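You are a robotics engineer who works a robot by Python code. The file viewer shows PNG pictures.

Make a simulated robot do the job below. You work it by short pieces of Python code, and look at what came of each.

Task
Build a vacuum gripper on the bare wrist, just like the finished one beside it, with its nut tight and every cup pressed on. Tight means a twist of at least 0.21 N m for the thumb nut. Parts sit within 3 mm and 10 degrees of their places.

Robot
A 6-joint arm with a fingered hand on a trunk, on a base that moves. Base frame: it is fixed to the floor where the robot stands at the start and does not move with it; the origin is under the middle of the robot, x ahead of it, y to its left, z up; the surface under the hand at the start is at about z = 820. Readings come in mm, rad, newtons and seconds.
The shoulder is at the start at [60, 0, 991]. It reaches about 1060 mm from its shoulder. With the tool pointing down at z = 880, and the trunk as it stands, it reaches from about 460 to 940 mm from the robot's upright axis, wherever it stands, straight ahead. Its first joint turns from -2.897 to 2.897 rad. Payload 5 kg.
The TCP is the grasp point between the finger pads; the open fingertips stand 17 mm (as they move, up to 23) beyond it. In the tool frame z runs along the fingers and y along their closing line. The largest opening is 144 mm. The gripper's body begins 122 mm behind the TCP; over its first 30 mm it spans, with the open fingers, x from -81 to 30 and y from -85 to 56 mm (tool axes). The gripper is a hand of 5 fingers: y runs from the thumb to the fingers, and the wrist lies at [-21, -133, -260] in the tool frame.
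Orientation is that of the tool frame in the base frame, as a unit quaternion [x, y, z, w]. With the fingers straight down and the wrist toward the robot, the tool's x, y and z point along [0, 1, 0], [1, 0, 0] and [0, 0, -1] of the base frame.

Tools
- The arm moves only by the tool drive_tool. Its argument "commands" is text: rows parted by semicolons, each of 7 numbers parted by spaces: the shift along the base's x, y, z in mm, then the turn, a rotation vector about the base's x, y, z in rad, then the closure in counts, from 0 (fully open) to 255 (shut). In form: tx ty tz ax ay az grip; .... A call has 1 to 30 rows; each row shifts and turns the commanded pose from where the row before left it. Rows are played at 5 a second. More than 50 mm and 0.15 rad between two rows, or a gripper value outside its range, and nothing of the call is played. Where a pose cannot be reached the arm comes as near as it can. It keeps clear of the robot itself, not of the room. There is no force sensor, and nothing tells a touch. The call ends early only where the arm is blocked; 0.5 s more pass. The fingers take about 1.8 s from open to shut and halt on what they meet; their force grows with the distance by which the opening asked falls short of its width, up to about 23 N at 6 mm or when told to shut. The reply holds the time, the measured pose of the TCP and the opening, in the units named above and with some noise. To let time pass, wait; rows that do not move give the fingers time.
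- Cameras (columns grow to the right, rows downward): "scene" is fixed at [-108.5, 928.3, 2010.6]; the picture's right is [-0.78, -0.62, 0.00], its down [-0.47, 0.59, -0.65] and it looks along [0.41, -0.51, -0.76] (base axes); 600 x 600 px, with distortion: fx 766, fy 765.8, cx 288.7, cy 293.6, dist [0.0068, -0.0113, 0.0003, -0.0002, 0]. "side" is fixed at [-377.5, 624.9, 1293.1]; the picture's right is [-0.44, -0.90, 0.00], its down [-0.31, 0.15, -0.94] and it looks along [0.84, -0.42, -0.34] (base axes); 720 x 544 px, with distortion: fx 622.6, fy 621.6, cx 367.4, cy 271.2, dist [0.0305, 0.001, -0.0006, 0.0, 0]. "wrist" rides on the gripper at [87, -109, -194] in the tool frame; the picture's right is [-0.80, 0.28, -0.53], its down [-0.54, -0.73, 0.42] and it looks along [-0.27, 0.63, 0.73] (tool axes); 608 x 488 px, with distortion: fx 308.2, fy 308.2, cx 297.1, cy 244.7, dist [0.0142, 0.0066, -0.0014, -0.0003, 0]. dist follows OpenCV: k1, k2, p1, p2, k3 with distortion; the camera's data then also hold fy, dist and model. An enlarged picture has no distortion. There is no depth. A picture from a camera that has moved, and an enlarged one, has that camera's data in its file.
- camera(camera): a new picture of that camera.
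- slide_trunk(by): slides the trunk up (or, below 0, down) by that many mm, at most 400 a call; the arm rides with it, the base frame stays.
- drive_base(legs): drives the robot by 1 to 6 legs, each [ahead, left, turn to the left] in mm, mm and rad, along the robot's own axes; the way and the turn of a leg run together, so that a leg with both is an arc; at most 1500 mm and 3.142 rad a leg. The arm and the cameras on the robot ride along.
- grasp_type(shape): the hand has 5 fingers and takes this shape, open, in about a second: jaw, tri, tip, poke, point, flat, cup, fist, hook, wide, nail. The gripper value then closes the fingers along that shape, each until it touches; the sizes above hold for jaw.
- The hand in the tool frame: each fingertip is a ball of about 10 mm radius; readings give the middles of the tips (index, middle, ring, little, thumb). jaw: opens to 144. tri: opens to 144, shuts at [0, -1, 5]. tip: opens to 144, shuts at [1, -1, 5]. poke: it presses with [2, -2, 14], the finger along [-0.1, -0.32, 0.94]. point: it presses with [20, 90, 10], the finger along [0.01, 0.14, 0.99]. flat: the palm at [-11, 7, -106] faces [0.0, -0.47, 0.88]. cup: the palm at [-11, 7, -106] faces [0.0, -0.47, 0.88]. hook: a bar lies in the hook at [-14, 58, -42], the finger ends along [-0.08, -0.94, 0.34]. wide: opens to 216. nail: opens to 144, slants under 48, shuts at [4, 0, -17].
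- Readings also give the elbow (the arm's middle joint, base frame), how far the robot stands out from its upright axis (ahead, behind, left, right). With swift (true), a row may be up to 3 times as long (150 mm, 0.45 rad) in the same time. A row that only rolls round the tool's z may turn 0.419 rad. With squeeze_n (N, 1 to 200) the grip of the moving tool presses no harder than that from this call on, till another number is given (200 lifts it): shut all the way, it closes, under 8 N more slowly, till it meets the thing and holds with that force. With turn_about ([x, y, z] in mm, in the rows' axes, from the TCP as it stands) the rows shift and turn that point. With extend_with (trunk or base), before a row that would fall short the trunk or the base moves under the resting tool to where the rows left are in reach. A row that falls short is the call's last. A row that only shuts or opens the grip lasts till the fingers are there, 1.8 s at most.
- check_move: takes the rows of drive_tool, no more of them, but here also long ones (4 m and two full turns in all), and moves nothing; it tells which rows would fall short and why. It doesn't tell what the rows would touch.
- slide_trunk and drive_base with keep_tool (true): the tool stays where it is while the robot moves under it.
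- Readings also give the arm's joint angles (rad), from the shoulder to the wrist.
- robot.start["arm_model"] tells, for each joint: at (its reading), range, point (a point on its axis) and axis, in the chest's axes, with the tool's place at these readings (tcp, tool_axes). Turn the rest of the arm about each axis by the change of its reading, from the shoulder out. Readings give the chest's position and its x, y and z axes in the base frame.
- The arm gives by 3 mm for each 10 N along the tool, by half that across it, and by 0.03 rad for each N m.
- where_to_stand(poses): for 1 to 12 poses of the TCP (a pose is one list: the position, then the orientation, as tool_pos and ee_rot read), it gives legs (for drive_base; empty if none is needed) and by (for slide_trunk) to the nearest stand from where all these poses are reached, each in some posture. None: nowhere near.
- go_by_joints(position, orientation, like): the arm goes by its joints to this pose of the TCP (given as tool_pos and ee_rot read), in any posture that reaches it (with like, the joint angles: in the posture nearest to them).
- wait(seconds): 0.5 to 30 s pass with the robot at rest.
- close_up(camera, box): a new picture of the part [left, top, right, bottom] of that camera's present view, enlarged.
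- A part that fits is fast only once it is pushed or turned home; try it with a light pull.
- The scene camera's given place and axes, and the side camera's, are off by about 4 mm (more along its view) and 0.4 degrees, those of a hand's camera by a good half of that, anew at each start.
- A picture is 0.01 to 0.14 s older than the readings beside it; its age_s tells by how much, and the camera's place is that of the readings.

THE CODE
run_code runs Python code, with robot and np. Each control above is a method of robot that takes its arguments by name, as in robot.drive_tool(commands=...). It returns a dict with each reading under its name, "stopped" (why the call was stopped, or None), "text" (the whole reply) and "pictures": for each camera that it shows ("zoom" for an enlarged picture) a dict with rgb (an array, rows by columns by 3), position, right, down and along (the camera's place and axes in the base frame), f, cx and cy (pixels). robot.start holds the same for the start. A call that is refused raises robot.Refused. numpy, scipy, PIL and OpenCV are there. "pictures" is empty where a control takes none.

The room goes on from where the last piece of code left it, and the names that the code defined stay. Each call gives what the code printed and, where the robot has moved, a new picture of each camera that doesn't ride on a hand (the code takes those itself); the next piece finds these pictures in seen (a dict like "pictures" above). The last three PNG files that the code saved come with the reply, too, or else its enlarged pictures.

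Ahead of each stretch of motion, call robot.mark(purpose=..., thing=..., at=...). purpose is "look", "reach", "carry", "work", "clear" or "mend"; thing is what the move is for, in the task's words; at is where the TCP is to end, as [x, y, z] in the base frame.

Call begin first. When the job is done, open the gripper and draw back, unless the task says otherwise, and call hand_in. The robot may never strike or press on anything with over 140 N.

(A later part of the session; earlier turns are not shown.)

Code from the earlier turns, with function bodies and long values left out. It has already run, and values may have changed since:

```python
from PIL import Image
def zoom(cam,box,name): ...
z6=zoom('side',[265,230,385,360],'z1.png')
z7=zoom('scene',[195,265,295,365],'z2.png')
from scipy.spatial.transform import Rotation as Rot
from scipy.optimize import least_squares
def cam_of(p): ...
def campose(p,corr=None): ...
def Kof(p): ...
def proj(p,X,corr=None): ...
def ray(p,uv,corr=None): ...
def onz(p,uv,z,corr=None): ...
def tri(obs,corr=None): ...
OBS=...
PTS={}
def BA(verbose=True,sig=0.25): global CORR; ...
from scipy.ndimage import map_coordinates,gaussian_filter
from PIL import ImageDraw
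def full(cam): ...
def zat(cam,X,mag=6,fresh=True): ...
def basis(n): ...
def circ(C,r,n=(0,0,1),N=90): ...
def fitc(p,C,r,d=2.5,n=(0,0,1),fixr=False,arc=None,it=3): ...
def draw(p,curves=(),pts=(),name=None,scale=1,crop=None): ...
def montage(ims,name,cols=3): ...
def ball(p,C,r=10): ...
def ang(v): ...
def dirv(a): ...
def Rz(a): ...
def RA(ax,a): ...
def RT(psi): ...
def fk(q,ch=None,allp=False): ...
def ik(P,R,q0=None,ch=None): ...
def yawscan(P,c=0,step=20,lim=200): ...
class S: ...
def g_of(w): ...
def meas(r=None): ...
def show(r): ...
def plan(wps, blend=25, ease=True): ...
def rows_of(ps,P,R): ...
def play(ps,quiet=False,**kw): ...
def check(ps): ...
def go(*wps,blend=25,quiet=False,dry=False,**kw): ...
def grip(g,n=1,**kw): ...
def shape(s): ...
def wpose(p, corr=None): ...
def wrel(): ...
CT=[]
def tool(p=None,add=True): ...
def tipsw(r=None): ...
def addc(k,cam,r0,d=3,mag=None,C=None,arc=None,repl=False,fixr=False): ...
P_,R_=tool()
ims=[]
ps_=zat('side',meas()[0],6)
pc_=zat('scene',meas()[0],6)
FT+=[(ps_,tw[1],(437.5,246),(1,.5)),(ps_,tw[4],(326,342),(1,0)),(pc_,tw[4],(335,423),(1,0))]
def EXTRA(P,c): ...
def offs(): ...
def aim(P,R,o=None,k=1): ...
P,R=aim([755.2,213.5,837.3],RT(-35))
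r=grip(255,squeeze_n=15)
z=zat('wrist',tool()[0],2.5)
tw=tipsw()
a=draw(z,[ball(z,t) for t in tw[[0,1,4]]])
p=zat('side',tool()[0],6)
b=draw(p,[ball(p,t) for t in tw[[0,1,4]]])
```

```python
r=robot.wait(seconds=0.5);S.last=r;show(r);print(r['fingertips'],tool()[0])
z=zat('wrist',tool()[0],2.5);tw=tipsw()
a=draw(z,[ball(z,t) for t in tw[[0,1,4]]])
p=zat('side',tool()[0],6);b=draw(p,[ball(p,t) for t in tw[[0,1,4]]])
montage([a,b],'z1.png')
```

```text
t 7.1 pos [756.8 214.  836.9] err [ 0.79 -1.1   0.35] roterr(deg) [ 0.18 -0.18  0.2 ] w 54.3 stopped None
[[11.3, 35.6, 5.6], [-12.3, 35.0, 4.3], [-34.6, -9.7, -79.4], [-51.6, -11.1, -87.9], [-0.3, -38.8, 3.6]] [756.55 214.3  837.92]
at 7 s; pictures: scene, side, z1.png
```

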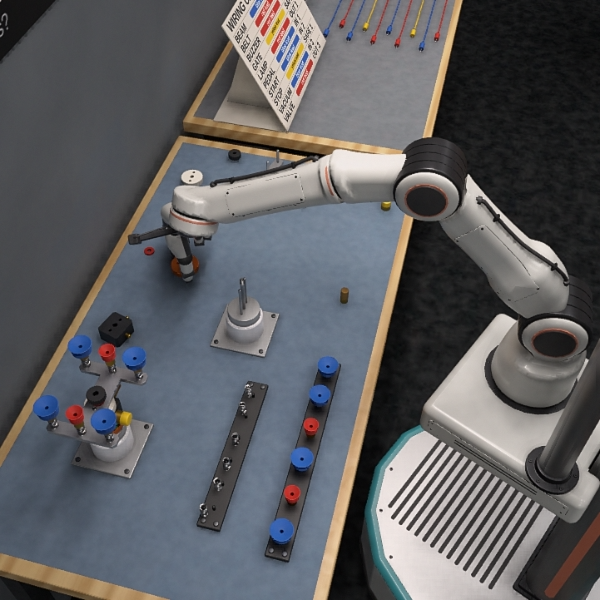

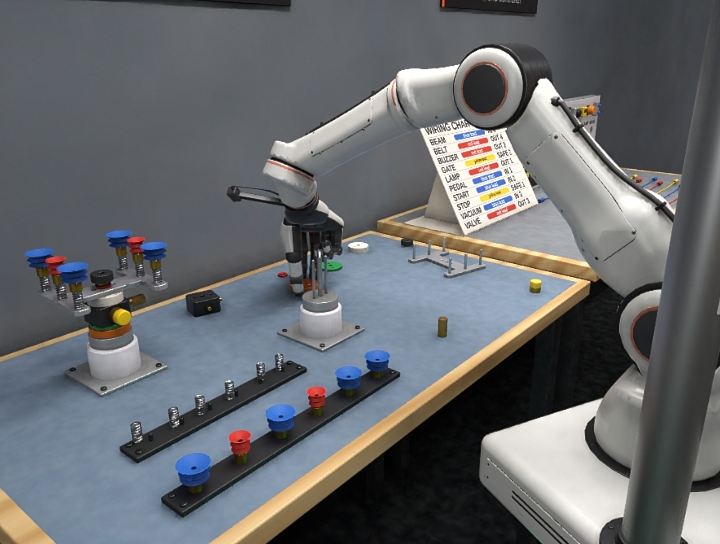

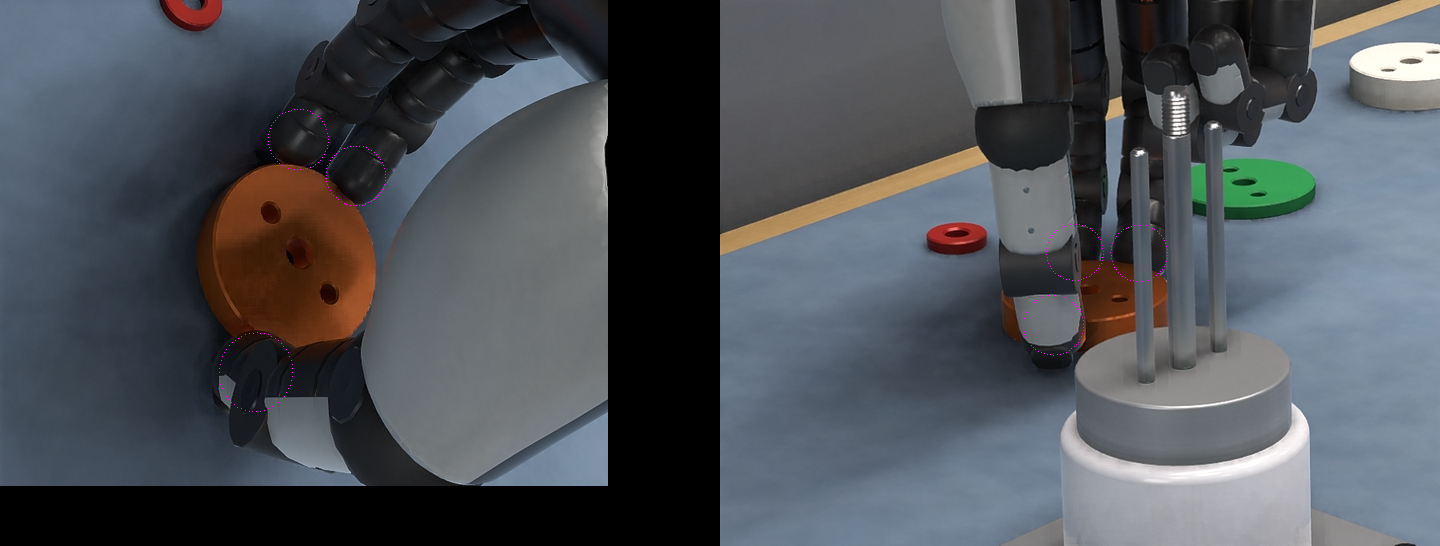

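```python
def mcirc(C,r,n=(0,0,1),N=48,side=None):
    a,b,n=basis(n);t=np.linspace(0,2*np.pi,N,endpoint=False)
    e=np.outer(np.cos(t),a)+np.outer(np.sin(t),b)
    return dict(P=np.array(C,float)+r*e,T=np.cross(n,e),N=e if side else None,side=side)
def mline(A,B,N=12,nrm=None):
    A=np.array(A,float);B=np.array(B,float);u=np.linspace(.08,.92,N)
    return dict(P=A+np.outer(u,B-A),T=np.tile((B-A)/np.linalg.norm(B-A),(N,1)),N=None if nrm is None else np.tile(nrm,(N,1)).astype(float),side=None if nrm is None else 1)
def mcyl(A,B,r,N=12): return dict(cyl=(np.array(A,float),np.array(B,float),r,N))
def mpts(model,C,R,p):
    t=campose(p)[1];Ps=[];Ts=[]
    tl=(t-C)@R
    for m in model:
        if 'cyl' in m:
            A,B,r,N=m['cyl'];ax=(B-A)/np.linalg.norm(B-A);s=np.cross(ax,tl-A);s/=np.linalg.norm(s)
            for sg in(1,-1):
                l=mline(A+sg*r*s,B+sg*r*s,N);Ps.append(l['P']);Ts.append(l['T'])
        else:
            k=np.ones(len(m['P']),bool)
            if m['side']:
                v=tl-m['P'];v/=np.linalg.norm(v,axis=1)[:,None];k=m['side']*(v*m['N']).sum(1)>0.03
            Ps.append(m['P'][k]);Ts.append(m['T'][k])
    return np.vstack(Ps),np.vstack(Ts)
def fitm(model,C,R,pics,d=(2.5,1.5,.9,.6),sp=(3,3,3),sr=(3,3,5),name=None,half=None,verbose=True,gmin=1.5):
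    C0=np.array(C,float);R0_=R.copy();x=np.zeros(6)
    ims=[gaussian_filter(p['rgb'].astype(float)**.7*5,(.9,.9,0)) for p in pics]
    def pose(x): return C0+x[:3],Rot.from_rotvec(np.radians(x[3:])).as_matrix()@R0_
    for dd in d:
        C,R=pose(x);data=[]
        for p,im in zip(pics,ims):
            Pl,Tl=mpts(model,C,R,p);X=Pl@R.T+C;uv=proj(p,X);tg=proj(p,X+.05*Tl@R.T)-uv;tg/=np.linalg.norm(tg,axis=1)[:,None]+1e-12
            nr=np.c_[-tg[:,1],tg[:,0]];sc=p['f']/((C-campose(p)[1])@campose(p)[0][:,2])
            s=np.linspace(-1,1,41)*max(dd*sc,2.5);pr=0
            for o in(-1,0,1):
                Q=uv[:,None,:]+s[None,:,None]*nr[:,None,:]+o*tg[:,None,:]
                pr=pr+np.stack([map_coordinates(im[...,c],[Q[...,1],Q[...,0]],order=1,mode='nearest') for c in range(3)],-1)/3
            g=np.linalg.norm(np.gradient(pr,s,axis=1),axis=2);gw=g*np.exp(-.5*(s/s[-1])**2)
            loc=(g[:,1:-1]>=g[:,2:])&(g[:,1:-1]>=g[:,:-2]);i=(gw[:,1:-1]*loc).argmax(1)+1;ar=np.arange(len(i))
            a,b,c=g[ar,i-1],g[ar,i],g[ar,i+1];ss=s[i]+np.clip(.5*(a-c)/(a-2*b+c-1e-9),-1,1)*(s[1]-s[0])
            H,W=im.shape[:2];ok=loc.any(1)&(b>gmin)&(uv[:,0]>2)&(uv[:,0]<W-3)&(uv[:,1]>2)&(uv[:,1]<H-3)
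            data.append((p,Pl[ok],nr[ok],(uv+ss[:,None]*nr)[ok],sc))
        fs=max(dd*.25,.2)
        def res(x,raw=False):
            C,R=pose(x);o=[((proj(p,Pl@R.T+C)-q)*nr).sum(1)/sc if len(Pl) else np.zeros(0) for p,Pl,nr,q,sc in data]
            if raw:return o
            o=np.concatenate(o);o=np.sign(o)*fs*np.sqrt(np.log1p((o/fs)**2))
            return np.r_[o/.6,x[:3]/np.array(sp),x[3:]/np.array(sr)]
        x=least_squares(res,x).x
    C,R=pose(x)
    if verbose: print('fit',C,'yaw %.2f'%ang(R[:,0]),'axis',R[:,2]*57.3,'moved',x,[(len(o),round(float(np.median(abs(o))),2)) for o in res(x,True) if len(o)])
    if name: viz(model,C,R,pics,name,half)
    return C,R
def viz(model,C,R,pics,name,half=None,extra=()):
    out=[]
    for p in pics:
        Pl,_=mpts(model,C,R,p);X=Pl@R.T+C;uv=proj(p,X);c=(uv.min(0)+uv.max(0))/2
        sc=p['f']/np.linalg.norm(C-campose(p)[1]);h=(uv.max(0)-uv.min(0)).max()/2*1.25 if half is None else half*sc
        W=480;k=W/(2*h);im=Image.fromarray(p['rgb']).transform((W,W),Image.EXTENT,(c[0]+.5-h,c[1]+.5-h,c[0]+.5+h,c[1]+.5+h),Image.BICUBIC)
        im=im.point(lambda v:int(255*(v/255)**.75));D=ImageDraw.Draw(im)
        for q in (uv-c+h)*k: D.rectangle([q[0]-1,q[1]-1,q[0],q[1]],fill=(255,0,255))
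        for m2,C2,R2 in extra:
            for q in (proj(p,mpts(m2,C2,R2,p)[0]@R2.T+C2)-c+h)*k: D.rectangle([q[0]-1,q[1]-1,q[0],q[1]],fill=(0,255,0))
        out.append(im)
    if name: montage(out,name)
    return out
def mdisc(r,h,holes=True):
    m=[mcirc([0,0,-.6],r,N=72),mcirc([0,0,-h+.4],r,N=72,side=1),mcirc([0,0,-.6],4.5,N=24)]
    if holes:m+=[mcirc([s*15,0,-.6],2.95,N=16) for s in(1,-1)]
    return m
MOD={'orange':mdisc(29,12),'green':mdisc(27,6),'white':mdisc(25,14),'washer':mdisc(11,5,False)}
def intool(C,R):
    P,Rt=tool();return (C-P)@Rt,Rt.T@R
def inworld(h):
    P,Rt=tool();return P+Rt@h[0],Rt@h[1]
def views(C,cams=('wrist','scene','side'),mw=4): return [zat(c,C,mw if c=='wrist' else 6) for c in cams]
C,R=fitm(MOD['orange'],[755,213.5,833.2],Rz(29),views([755,213.5,833],('wrist',)),sp=(3,3,.05),sr=(.05,.05,5),name='z1.png')
held=intool(C,R);print(held[0])
POST=np.array([546.0,260.9,0]);PA=114.2
def toolfor(h,C,R):
    Rt=R@h[1].T;return np.array(C,float)-Rt@h[0],Rt
P,Rt=toolfor(held,POST+[0,0,973.4+12+12],Rz(PA));print(P,ang(Rt[:,1]))
robot.mark(purpose='carry',thing='orange disc',at=[546,261,908])
go((S.P+[0,0,16],None,None,8),(S.P+[-15,0,110],Rz(12)@S.R,None,35),(P+[45,-10,18],Rz(-15)@Rt,None,45),(P,Rt,None,25),blend=40)
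print(S.last['fingertips'])
C,R=inworld(held);print(C,ang(R[:,0]))
pics=views(C)
C,R=fitm(MOD['orange'],C,R,pics,name='z2.png',half=55)
```

```text
fit [755.18 213.1  833.2 ] yaw 29.00 axis [ 0.   0.  57.3] moved [ 0.18 -0.4   0.   -0.    0.   -0.  ] [(151, 0.09)]
[-1.82 -0.42  4.69]
[ 544.9   262.37 1002.11] 50.24623282226484
t 11.3 pos [ 545.3  264.9 1003. ] err [0.4  2.53 0.89] roterr(deg) [ 0.31 -0.1  -0.13] w 48.6 stopped None
[[13.0, 32.6, 5.7], [-13.9, 33.9, 4.8], [-36.1, -6.4, -91.9], [-53.0, -7.8, -99.7], [0.7, -37.4, 3.6]]
[544.6  260.25 997.72] 114.0399876820121
fit [545.45 261.19 996.11] yaw 112.81 axis [ 0.06 -0.07 57.3 ] moved [ 0.85  0.94 -1.6  -0.22  0.1  -1.22] [(141, 0.21), (142, 0.23), (145, 0.2)]
at 11 s; pictures: scene, side, z1.png, z2.png
```

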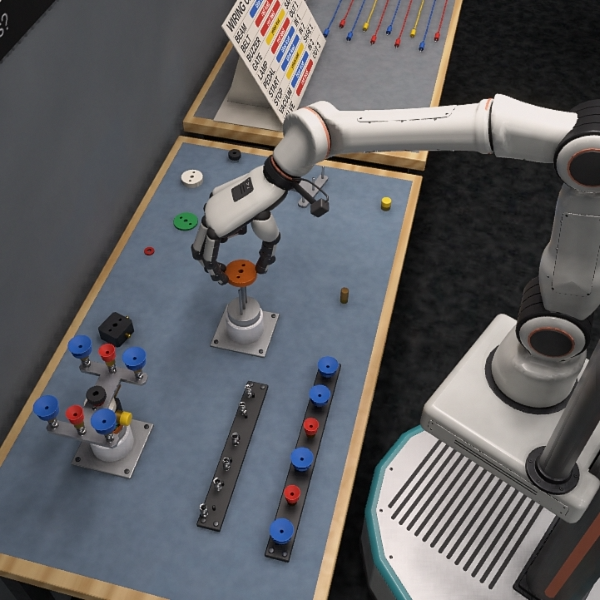

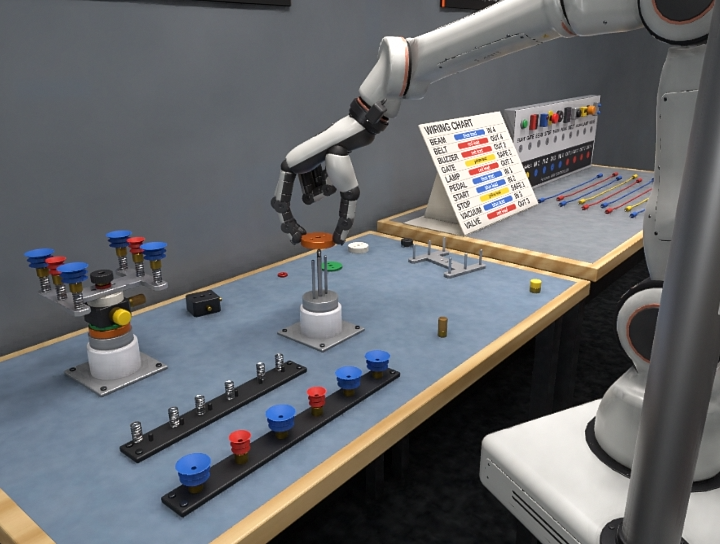

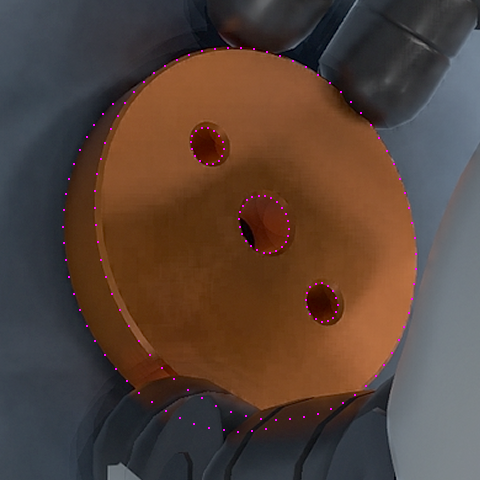

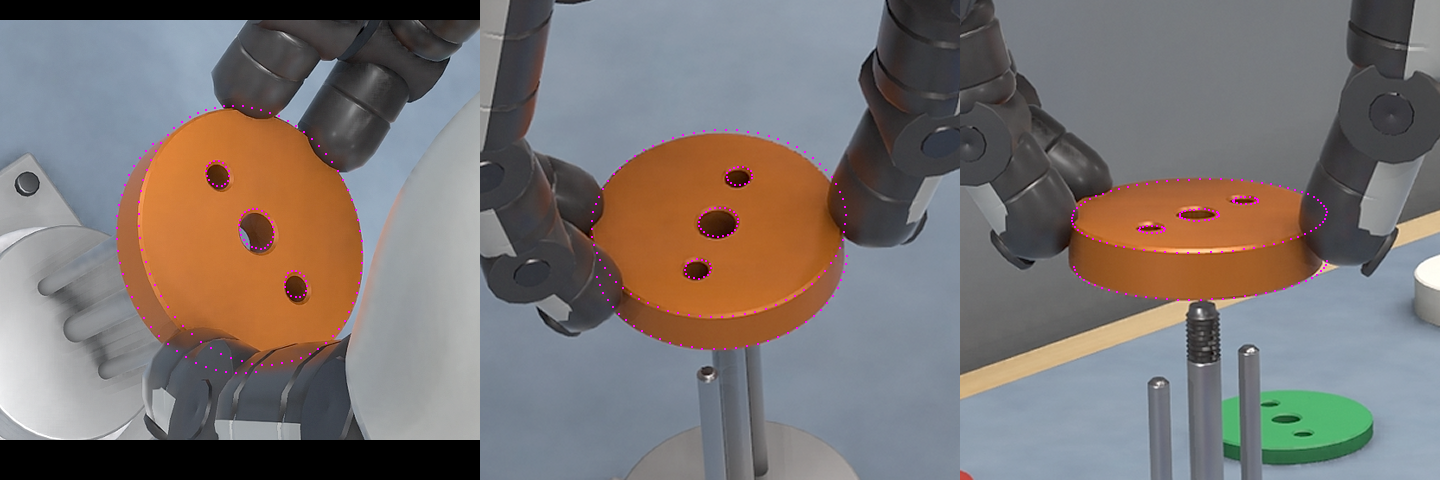

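```python
print(tool(add=False)[0],offs())
pics=views(C)
for p in pics: fitm(MOD['orange'],C,R,[p],sp=(3,3,1),sr=(.5,.5,5))
C,R=fitm(MOD['orange'],C,R,pics,name='z2.png',half=55)
p=full('wrist');im=draw(p,[],[PTS[k] for k in('b1','b2','b3','mb3','block','c4','mnut')],scale=2,name='z1.png')
```

```text
[ 543.5   261.7  1002.43] (array([-1.4 , -0.67,  0.33]), array([ 0.01, -0.  , -0.  ]))
fit [544.86 260.42 996.45] yaw 112.45 axis [-0.18 -0.18 57.3 ] moved [-0.6  -0.76  0.34  0.11 -0.24 -0.37] [(148, 0.07)]
fit [545.73 261.78 995.79] yaw 112.94 axis [ 0.12 -0.65 57.3 ] moved [ 0.28  0.59 -0.32  0.58  0.06  0.12] [(158, 0.13)]
fit [546.25 261.76 996.12] yaw 112.30 axis [-0.4  -0.52 57.3 ] moved [ 0.79  0.58  0.    0.45 -0.46 -0.51] [(154, 0.16)]
fit [545.56 261.67 996.13] yaw 112.52 axis [-0.16 -0.62 57.3 ] moved [ 0.1   0.48  0.02  0.55 -0.22 -0.29] [(129, 0.28), (154, 0.17), (149, 0.21)]
at 11 s; pictures: z2.png, z1.png
```

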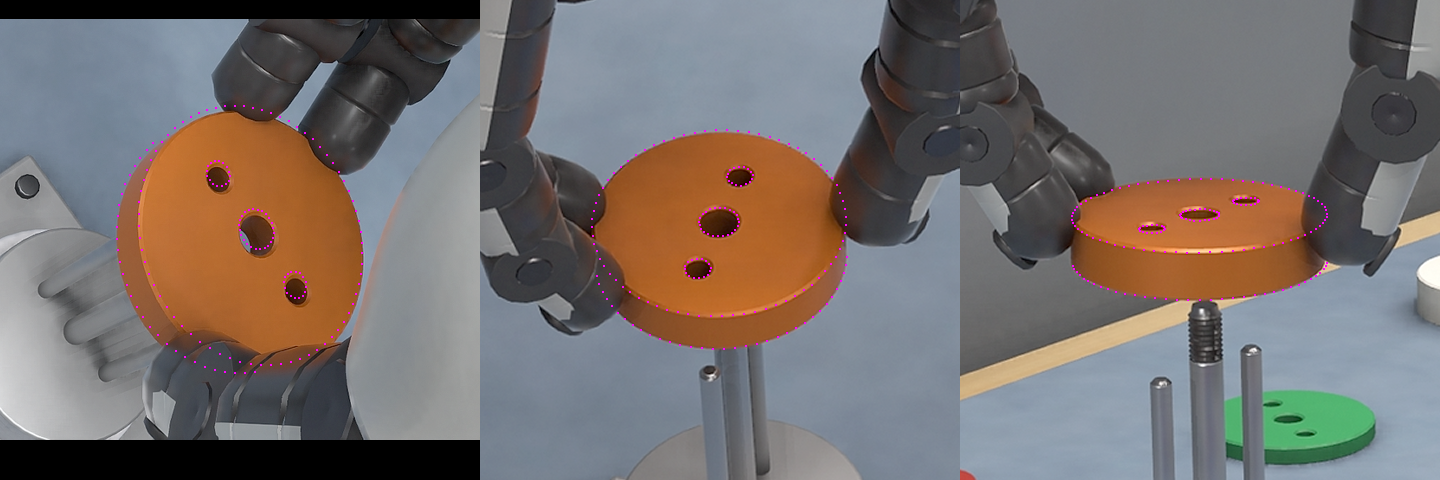

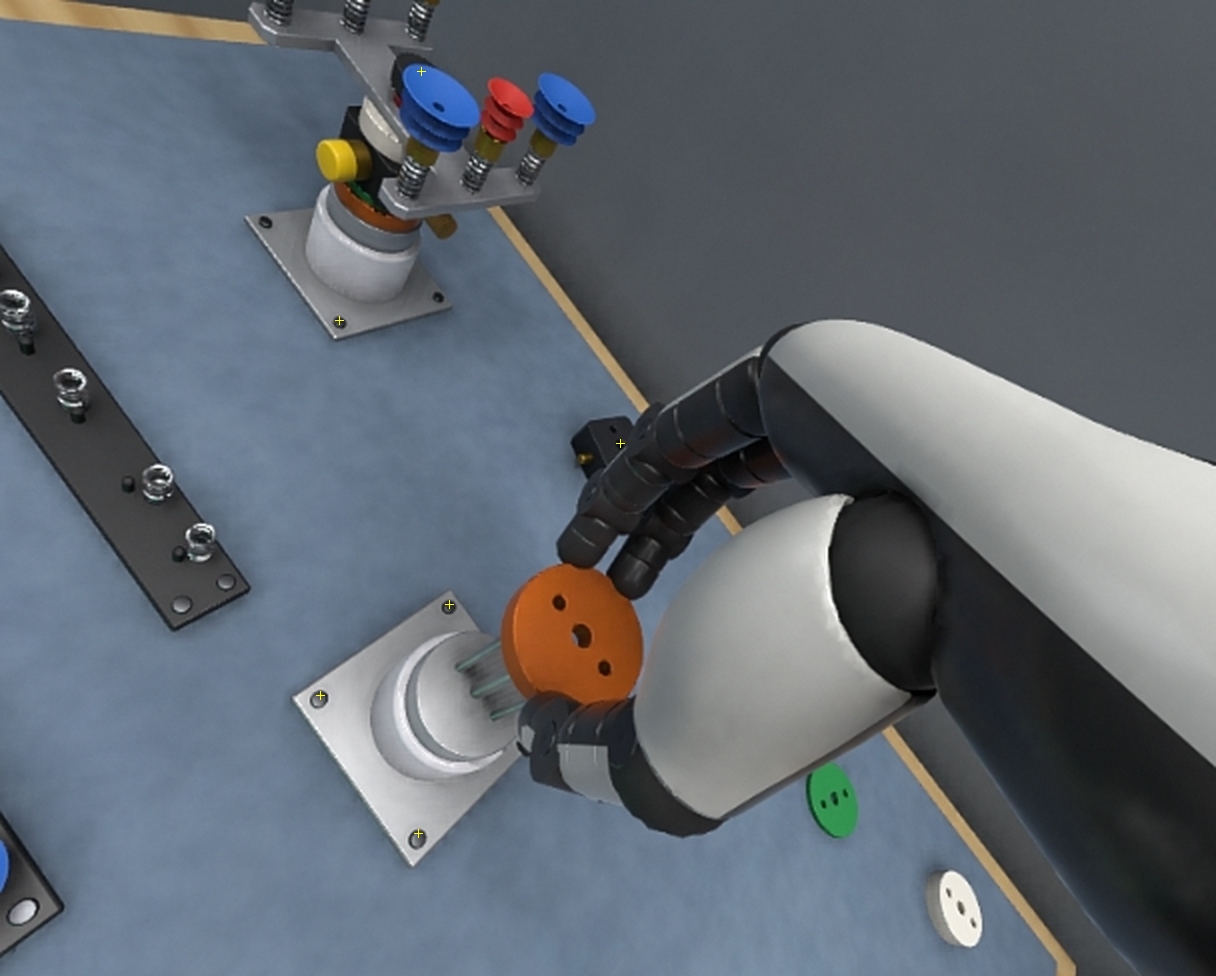

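```python
MOD['bolt']=[mcirc([0,0,-.6],4.5,N=32,side=-1),mcirc([0,0,-2.6],4.5,N=32,side=1)]
YAW={'green':-2.72,'white':-63.66,'washer':0,'orange':29}
def addm(k,mod,cams,C0=None,R=None,repl=False,d=(2.5,1.5,.9,.6)):
    out=[];C0=PTS[k] if C0 is None else C0
    for cam in cams:
        p=cam if isinstance(cam,dict) else zat(cam,C0,5 if cam=='wrist' else 6)
        R_=Rz(YAW.get(k,0)) if R is None else R
        C,R_=fitm(mod,C0,R_,[p],sp=(4,4,.01),sr=(.01,.01,.01),verbose=False,d=d)
        OBS.setdefault(k,[]).append((p,tuple(proj(p,C)[0])));print(k,cam_of(p),C-C0);out+=viz(mod,C,R_,[p],None)
    return [o.resize((240,240)) for o in out]
ims=[]
for k in('b1','b2','b3','mb2','mb3'):
    keep=[o for o in OBS[k] if cam_of(o[0])=='wrist'];OBS[k]=[]
    ims+=addm(k,MOD['bolt'],['scene','side','wrist']+[o[0] for o in keep])
for k in('green','white'):
    keep=[o for o in OBS[k] if cam_of(o[0])=='wrist'];OBS[k]=[];PTS[k][2]+=.7
    ims+=addm(k,MOD[k],['scene','side','wrist']+[o[0] for o in keep])
k='washer';keep=[o for o in OBS[k] if cam_of(o[0])=='wrist'];OBS[k]=[];PTS[k][2]+=.7
ims+=addm(k,MOD[k],['scene','side']+[o[0] for o in keep])
ims+=addm('or_held',MOD['orange'],pics,C,R)
montage(ims,'z1.png',6)
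BA(True)
for p,X,uv,w in FT: print((proj(p,X)[0]-uv)/p['f']*np.linalg.norm(X-p['position']))
```

```text
b1 scene [ 0.31 -0.31 -0.  ]
b1 side [ 1.43 -0.48  0.  ]
b1 wrist [-0.37 -1.6  -0.  ]
b2 scene [ 0.67 -0.47  0.  ]
b2 side [ 1.57 -0.66  0.  ]
b2 wrist [-0.46 -1.83 -0.  ]
b3 scene [ 0.55 -0.7   0.  ]
b3 side [ 1.5  -0.85  0.  ]
b3 wrist [-0.55 -2.43 -0.  ]
b3 wrist [ 0.55  0.57 -0.  ]
mb2 scene [ 0.5   0.15 -0.  ]
mb2 side [1.5  0.15 0.  ]
mb2 wrist [0.09 0.43 0.  ]
mb3 scene [ 0.88 -0.38  0.  ]
mb3 side [ 1.81 -0.48  0.  ]
mb3 wrist [ 0.37 -0.58 -0.  ]
green scene [ 0.16  0.37 -0.  ]
green side [-0.47  0.44  0.  ]
green wrist [-0.41 -2.78 -0.  ]
green wrist [ 0.24  0.34 -0.  ]
white scene [ 0.1  0.4 -0. ]
white side [ 0.24  0.05 -0.  ]
white wrist [-0.59 -3.13 -0.  ]
white wrist [-0.05  0.37 -0.  ]
washer scene [ 0.17  0.47 -0.  ]
washer side [-0.49  0.4  -0.  ]
washer wrist [ 0.07  0.35 -0.  ]
washer wrist [ 0.02  0.33 -0.  ]
or_held wrist [-0.49 -1.22  0.  ]
or_held scene [-0.05  0.32 -0.  ]
or_held side [0.56 0.16 0.  ]
post [546.87 259.28 972.92] [('si', [-0.09, 0.05]), ('sc', [0.07, -0.08])]
pinA [540.22 273.43 959.04] [('si', [-0.05, 0.03]), ('sc', [0.04, -0.04])]
pinB [553.01 245.46 958.9 ] [('si', [-0.1, 0.05]), ('sc', [0.08, -0.08])]
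postb [545.   260.34 891.09] [('si', [-0.13, 0.08]), ('sc', [0.1, -0.11])]
b1 [569.28 319.24 828.85] [('sc', [-0.03, -0.01]), ('si', [0.0, 0.09]), ('wr', [0.03, 0.05])]
b2 [487.28 282.29 828.83] [('sc', [0.03, 0.01]), ('si', [-0.02, 0.05]), ('wr', [0.07, 0.02])]
b3 [524.29 200.3  828.81] [('sc', [-0.04, -0.03]), ('si', [0.06, 0.04]), ('wr', [0.22, 0.05]), ('wr', [-0.16, 0.03])]
orange [755.36 212.36 832.15] [('si', [0.35, 0.14]), ('sc', [-0.11, -0.26]), ('wr', [-0.04, -0.29]), ('wr', [-0.51, 0.34])]
green [850.16 113.29 826.68] [('sc', [0.06, 0.0]), ('si', [0.04, -0.01]), ('wr', [-0.06, -0.26]), ('wr', [0.15, 0.03])]
white [934.73   3.25 835.28] [('sc', [0.19, -0.02]), ('si', [-0.01, 0.06]), ('wr', [0.06, -0.41]), ('wr', [0.24, 0.05])]
washer [847.71 227.7  825.77] [('sc', [0.19, 0.05]), ('si', [0.03, 0.03]), ('wr', [0.07, -0.22]), ('wr', [-0.19, -0.19])]
nut [ 912.05 -120.62  838.47] [('si', [-0.18, 0.09]), ('sc', [0.15, -0.13])]
H [ 749.44 -132.14  828.82] [('si', [-0.22, 0.08]), ('sc', [0.2, -0.08]), ('wr', [0.09, -0.03])]
H1 [800.69 -76.   863.93] [('si', [-0.1, 0.13]), ('sc', [-0.08, -0.06]), ('wr', [0.1, 0.39])]
H2 [ 809.15 -122.34  863.89] [('si', [-0.1, -0.07]), ('sc', [0.03, 0.14]), ('wr', [0.3, 0.08])]
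H3 [ 817.22 -168.16  863.84] [('si', [0.06, -0.38]), ('sc', [-0.14, 0.16]), ('wr', [0.02, 0.3])]
H4 [682.45 -96.34 863.88] [('si', [0.23, -0.03]), ('sc', [-0.3, -0.15]), ('wr', [-0.48, 0.27])]
H5 [ 690.81 -142.95  863.94] [('si', [0.19, 0.12]), ('sc', [-0.17, 0.03]), ('wr', [-0.01, -0.06])]
H6 [ 699.03 -188.98  863.86] [('si', [0.01, -0.19]), ('sc', [-0.04, 0.15]), ('wr', [0.14, 0.09])]
block [735.3  422.77 850.07] [('si', [-0.07, 0.04]), ('sc', [0.05, -0.07])]
blA [733.42 437.6  850.02] [('si', [0.13, -0.08]), ('sc', [-0.09, 0.13])]
blB [736.98 408.23 850.53] [('si', [0.11, -0.06]), ('sc', [-0.07, 0.1])]
blS [702.9  418.18 835.16] [('si', [0.13, -0.07]), ('sc', [-0.09, 0.12])]
mnut [559.47 594.15 983.24] [('si', [-0.06, 0.04]), ('sc', [0.04, -0.07])]
sil [442.27  76.1  853.32] [('si', [0.19, 0.02]), ('wr', [-0.13, -0.27])]
c1 [222.01 543.25 855.39] [('si', [0.01, 0.13]), ('sc', [-0.04, -0.07])]
c2 [248.19 484.1  855.8 ] [('si', [0.1, -0.09]), ('sc', [-0.06, 0.12])]
c3 [275.2  424.38 855.34] [('si', [-0.05, -0.11]), ('sc', [0.06, 0.03])]
c4 [301.65 365.68 855.81] [('si', [0.09, -0.02]), ('sc', [-0.07, 0.06])]
mb1 [581.92 654.06 828.73] [('si', [-0.04, -0.43]), ('sc', [0.1, 0.16])]
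mb2 [500.88 617.14 828.84] [('sc', [-0.05, -0.03]), ('si', [-0.04, 0.01]), ('wr', [-0.12, 0.19])]
mb3 [537.84 535.12 828.85] [('sc', [0.01, -0.01]), ('si', [-0.07, 0.03]), ('wr', [-0.01, 0.19])]
or_held [546.08 260.85 995.89] [('wr', [0.12, -0.04]), ('sc', [0.09, -0.01]), ('si', [-0.06, 0.04])]
scene [ 0.13 -2.38  7.11  2.76 -6.27 -2.91]
side [ 0.58 -3.03 -1.82 -0.82 -0.71  1.12]
wrist [-1.81 -1.19  3.98  4.32 -0.33 -2.1 ]
[-0.34 -0.25]
[ 0.28 -0.04]
[-0.79  1.17]
[-0.96  0.1 ]
[-0.76  0.48]
at 11 s; pictures: z1.png
```

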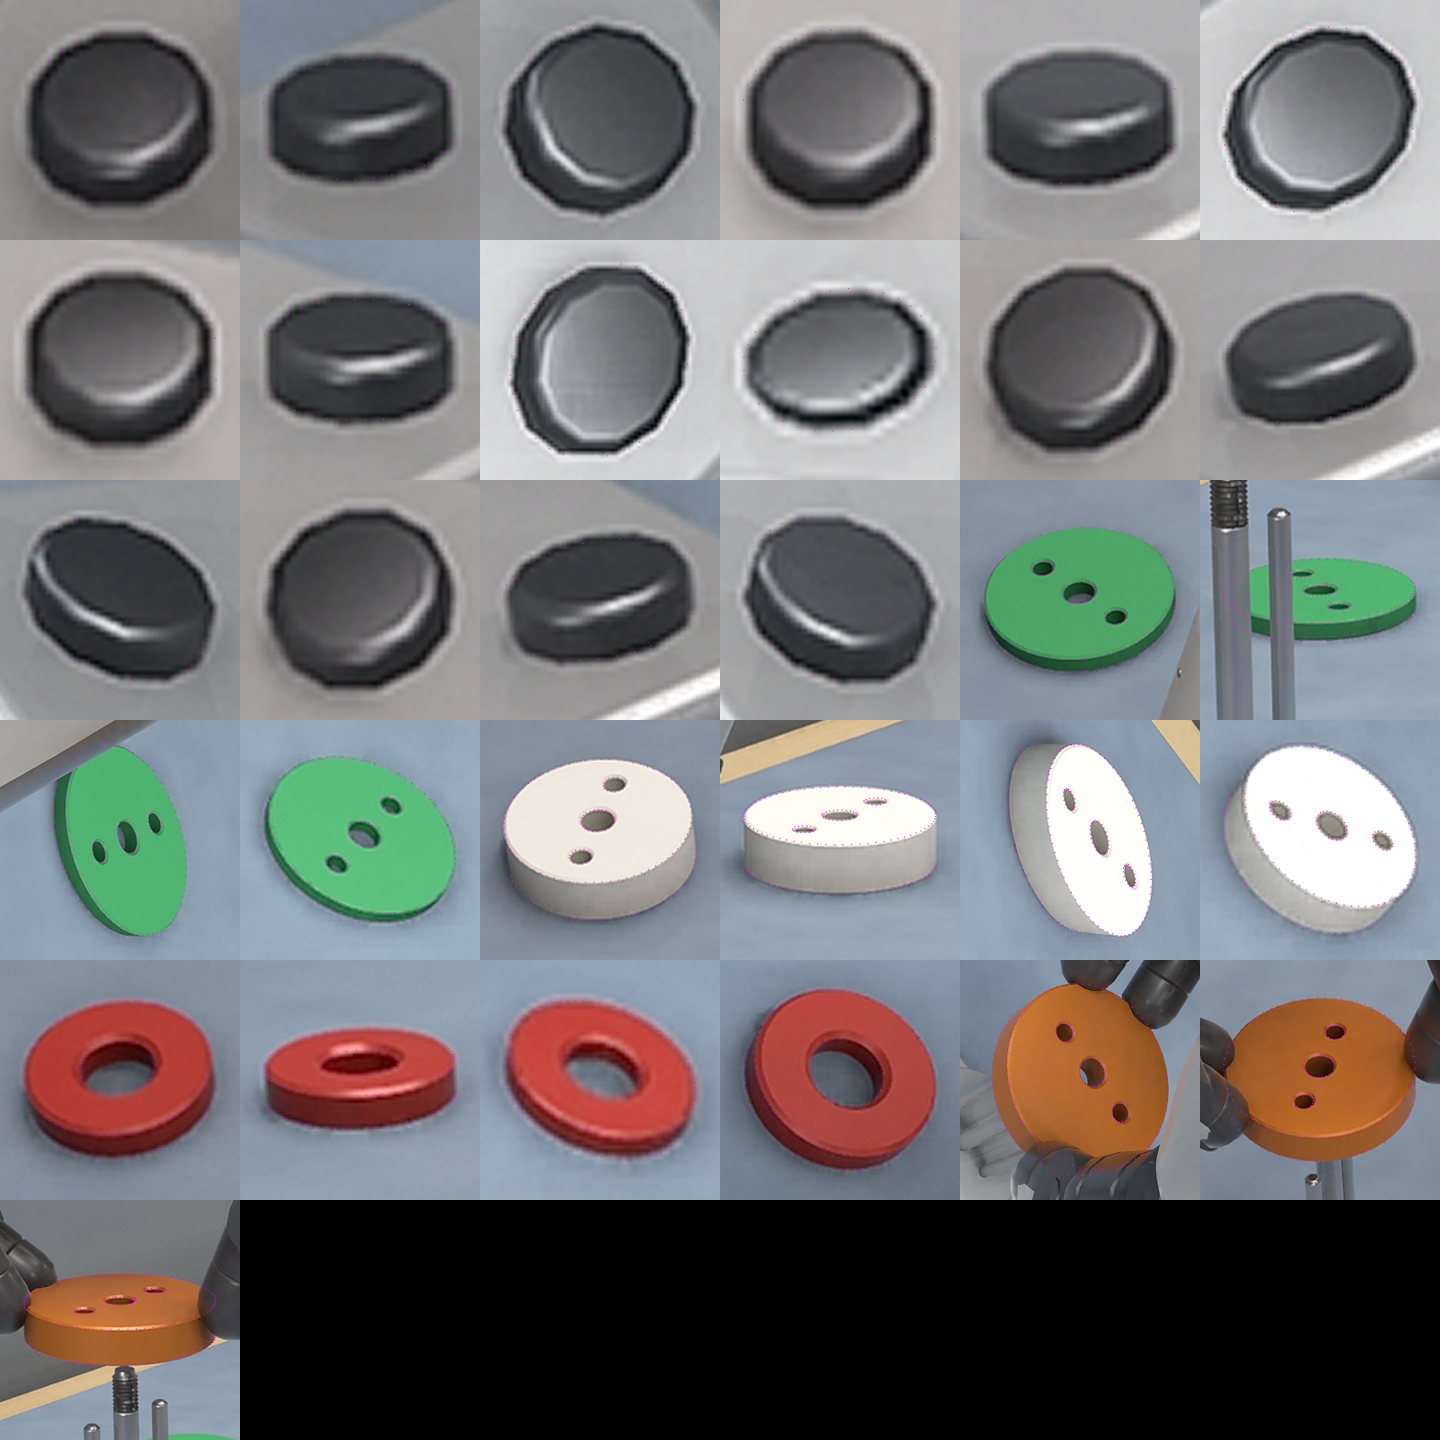

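```python
MOD['post']=[mcyl([0,0,5],[0,0,66],4,16),mcyl([15,0,5],[15,0,64],2.5,16),mcyl([-15,0,5],[-15,0,64],2.5,16),mcirc([0,0,-.6],30.5,N=72)]
pp=[z6,z7,zat('wrist',[546.8,259.6,890],4)]
Cp,Rp=fitm(MOD['post'],[546.8,259.6,890.8],Rz(114.2),pp,sr=(.01,.01,2),d=(1.2,.8,.6),name='z1.png')
C,R=fitm(MOD['orange'],PTS['or_held'],R,pics,d=(1,.6),name='z2.png',half=55)
print(ang(PTS['b2']-PTS['b3']),ang(PTS['b1']-PTS['b2']))
```

```text
fit [546.67 259.75 890.06] yaw 114.50 axis [-0.  -0.  57.3] moved [-0.13  0.15 -0.74  0.   -0.    0.3 ] [(166, 0.14), (164, 0.1), (138, 0.16)]
fit [546.15 260.81 995.77] yaw 113.27 axis [-0.06 -1.22 57.29] moved [ 0.08 -0.04 -0.12  0.59  0.09  0.74] [(148, 0.12), (156, 0.1), (152, 0.21)]
114.29297741813672 24.254652874867066
at 11 s; pictures: z1.png, z2.png
```

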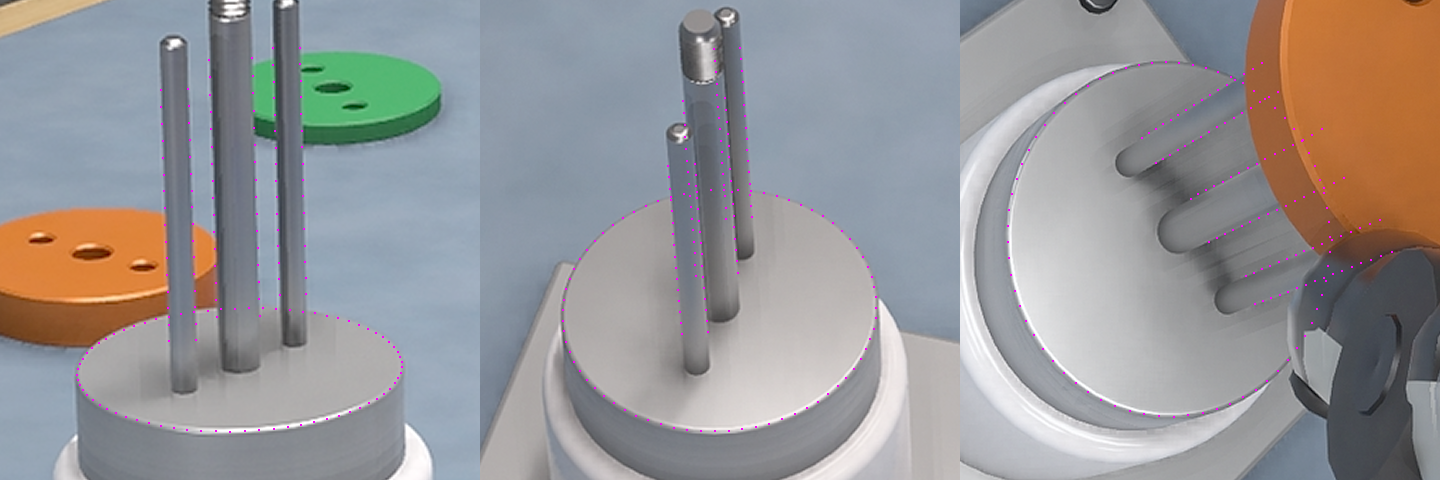

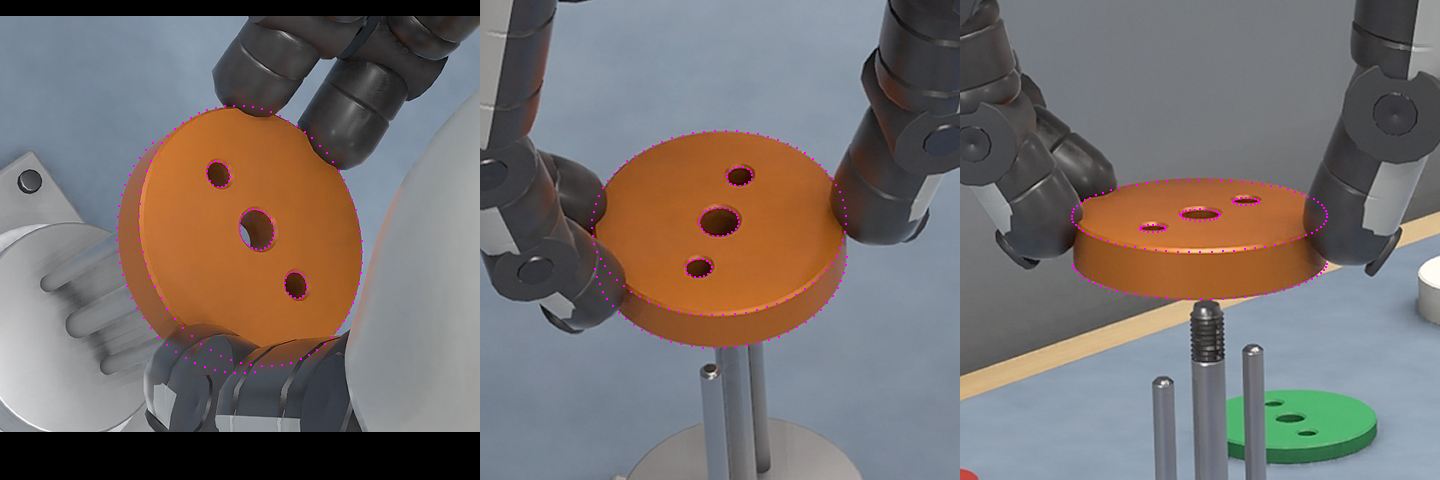

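```python
POST=np.array([546.75,259.7,0]);PA=114.3;ZF=890.5;ZT=820.8
def cmdfor(Cc,Rc,Ct,Rt_):
    D=Rt_@Rc.T;return np.array(Ct,float)+D@(S.P-Cc),D@S.R
def Z(z): return np.array([0,0,z],float)
held=intool(C,R)
Rn=Rot.from_rotvec(Rot.from_matrix(Rz(PA)@R.T).as_rotvec()*[.7,.7,1]).as_matrix()@R
P1,R1=cmdfor(C,R,POST+Z(988),Rn)
go((P1,R1,None,5),(P1-Z(22),None,None,5),blend=2)
C,R=inworld(held);print(C,ang(R[:,0]),offs()[0])
C,R=fitm(MOD['orange'],C,R,views(C),name='z1.png',half=55)
```

```text
t 13.0 pos [546.8 261.8 978.9] err [1.33 0.47 6.59] roterr(deg) [-0.03 -0.43 -0.18] w 42.7 stopped None
[548.4  260.98 972.66] 114.31086642080032 [0.26 0.56 7.  ]
fit [546.87 260.29 972.2 ] yaw 117.75 axis [-0.84  1.88 57.26] moved [-1.53 -0.69 -0.46 -2.06 -0.46  3.43] [(91, 0.25), (94, 0.22), (97, 0.29)]
at 13 s; pictures: scene, side, z1.png
```

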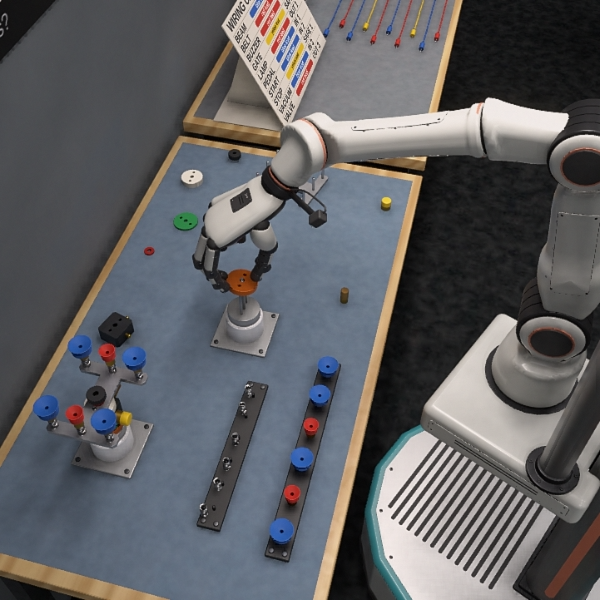

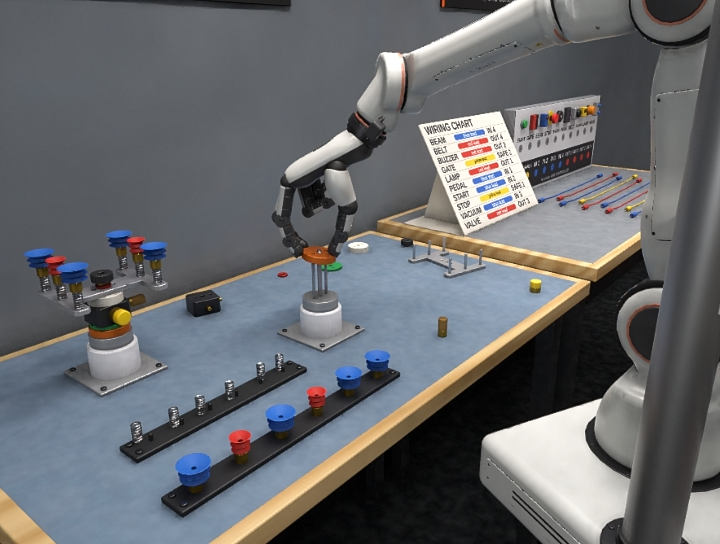

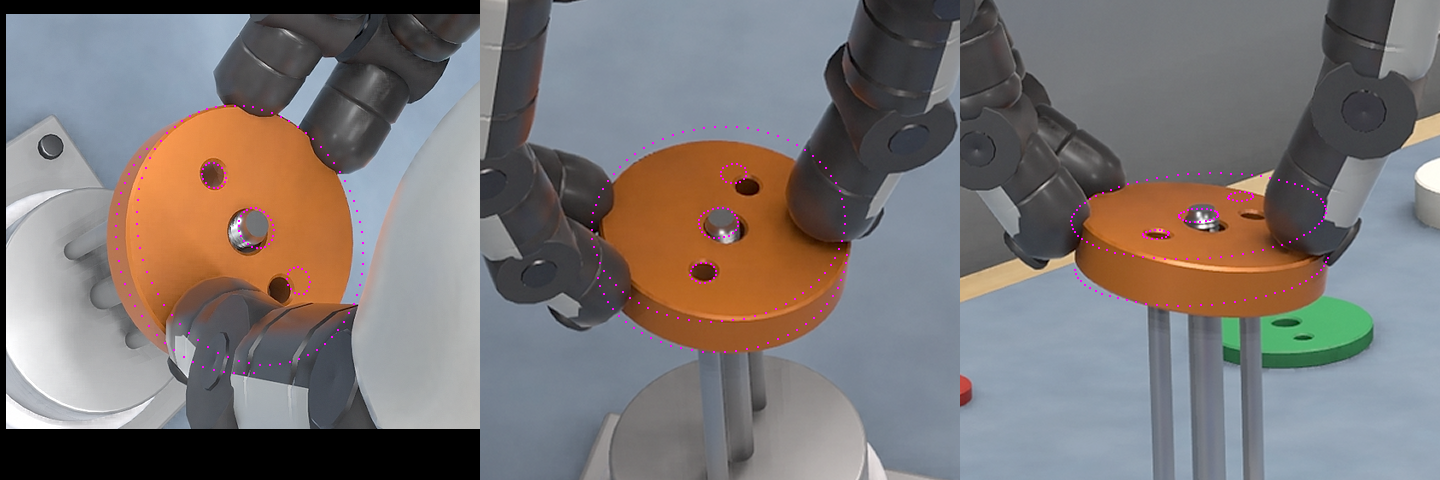

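```python
print(S.last['fingertips'],tool(add=False)[0])
pics=views(C)
A=tri([(pics[0],proj(pics[0],C)[0])]*2+[(pics[1],proj(pics[1],C)[0])])
best=[]
for ty in(-8,-4,0):
  for yaw in(104,110):
    Rg=RA([np.cos(np.radians(160)),np.sin(np.radians(160)),0],ty)@Rz(yaw)
    Cg,Rg=fitm(MOD['orange'],[545.5,259.3,969],Rg,pics,d=(3,2,1.5,.9,.6),sr=(8,8,8))
    best.append((Cg,Rg))
viz(MOD['orange'],*best[0],pics,'z1.png',45)
Image.fromarray(pics[2]['rgb']).save('z2.png')
```

```text
[[12.6, 31.1, 4.6], [-12.7, 30.7, 4.8], [-36.3, -5.2, -93.2], [-53.0, -7.8, -99.7], [0.6, -28.1, 3.5]] [545.73 261.9  979.31]
fit [545.73 259.26 970.03] yaw 111.99 axis [-4.16 -7.4  56.67] moved [ 0.23 -0.04  1.03 -0.55 -2.43  7.5 ] [(128, 0.19), (148, 0.18), (147, 0.16)]
fit [545.74 259.26 970.02] yaw 112.03 axis [-4.18 -7.45 56.66] moved [ 0.24 -0.04  1.02 -0.14 -1.68  1.6 ] [(126, 0.19), (148, 0.17), (147, 0.16)]
fit [545.73 259.25 970.03] yaw 111.97 axis [-4.17 -7.4  56.67] moved [ 0.23 -0.05  1.03  3.29 -3.55  7.57] [(127, 0.2), (148, 0.18), (148, 0.16)]
fit [545.74 259.25 970.02] yaw 112.03 axis [-4.18 -7.45 56.66] moved [ 0.24 -0.05  1.02  3.63 -2.99  1.66] [(126, 0.19), (147, 0.16), (147, 0.16)]
fit [545.73 259.26 970.03] yaw 111.98 axis [-4.17 -7.4  56.67] moved [ 0.23 -0.04  1.03  7.14 -4.68  7.65] [(127, 0.19), (148, 0.18), (148, 0.16)]
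fit [545.73 259.26 970.03] yaw 112.03 axis [-4.16 -7.41 56.67] moved [ 0.23 -0.04  1.03  7.37 -4.28  1.72] [(126, 0.19), (147, 0.18), (147, 0.16)]
at 13 s; pictures: z1.png, z2.png
```

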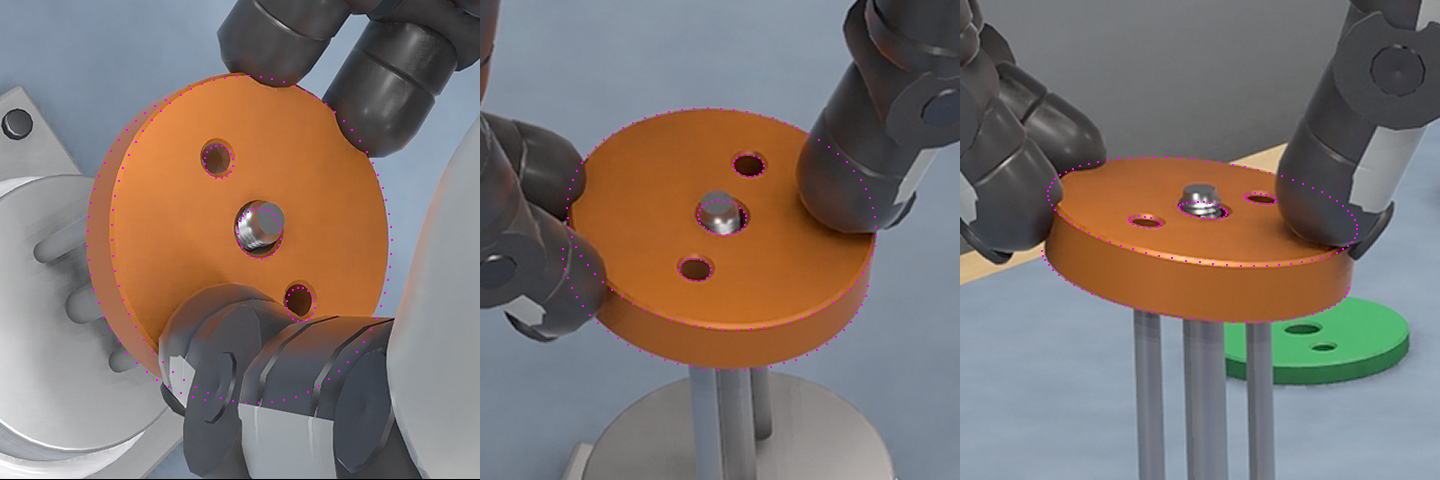

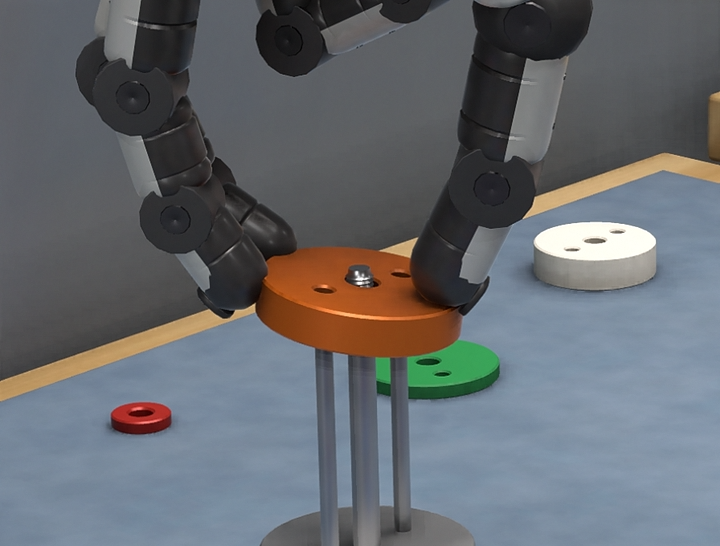

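```python
robot.mark(purpose='mend',thing='orange disc',at=[546,262,981])
Pn,Rn=cmdfor(POST+Z(970),np.eye(3),POST+Z(978),Rz(2))
go((Pn,Rn,None,4))
r=grip(g_of(74),3);print(r['fingertips'])
p=zat('side',POST+Z(940),5);q=zat('scene',POST+Z(940),6)
montage([Image.fromarray(p['rgb']),Image.fromarray(q['rgb'])],'z1.png')
```

```text
t 14.0 pos [547.5 261.  978.6] err [ 2.08 -0.29 -1.71] roterr(deg) [-0.13 -0.02 -0.01] w 42.0 stopped None
t 15.9 pos [547.  260.3 979.6] err [ 1.58 -0.99 -0.71] roterr(deg) [-0.02 -0.05 -0.01] w 73.6 stopped None
[[12.1, 47.3, 5.2], [-12.5, 47.2, 5.9], [-35.0, -10.4, -78.8], [-51.2, -12.4, -88.2], [0.2, -47.7, 4.2]]
at 16 s; pictures: scene, side, z1.png
```

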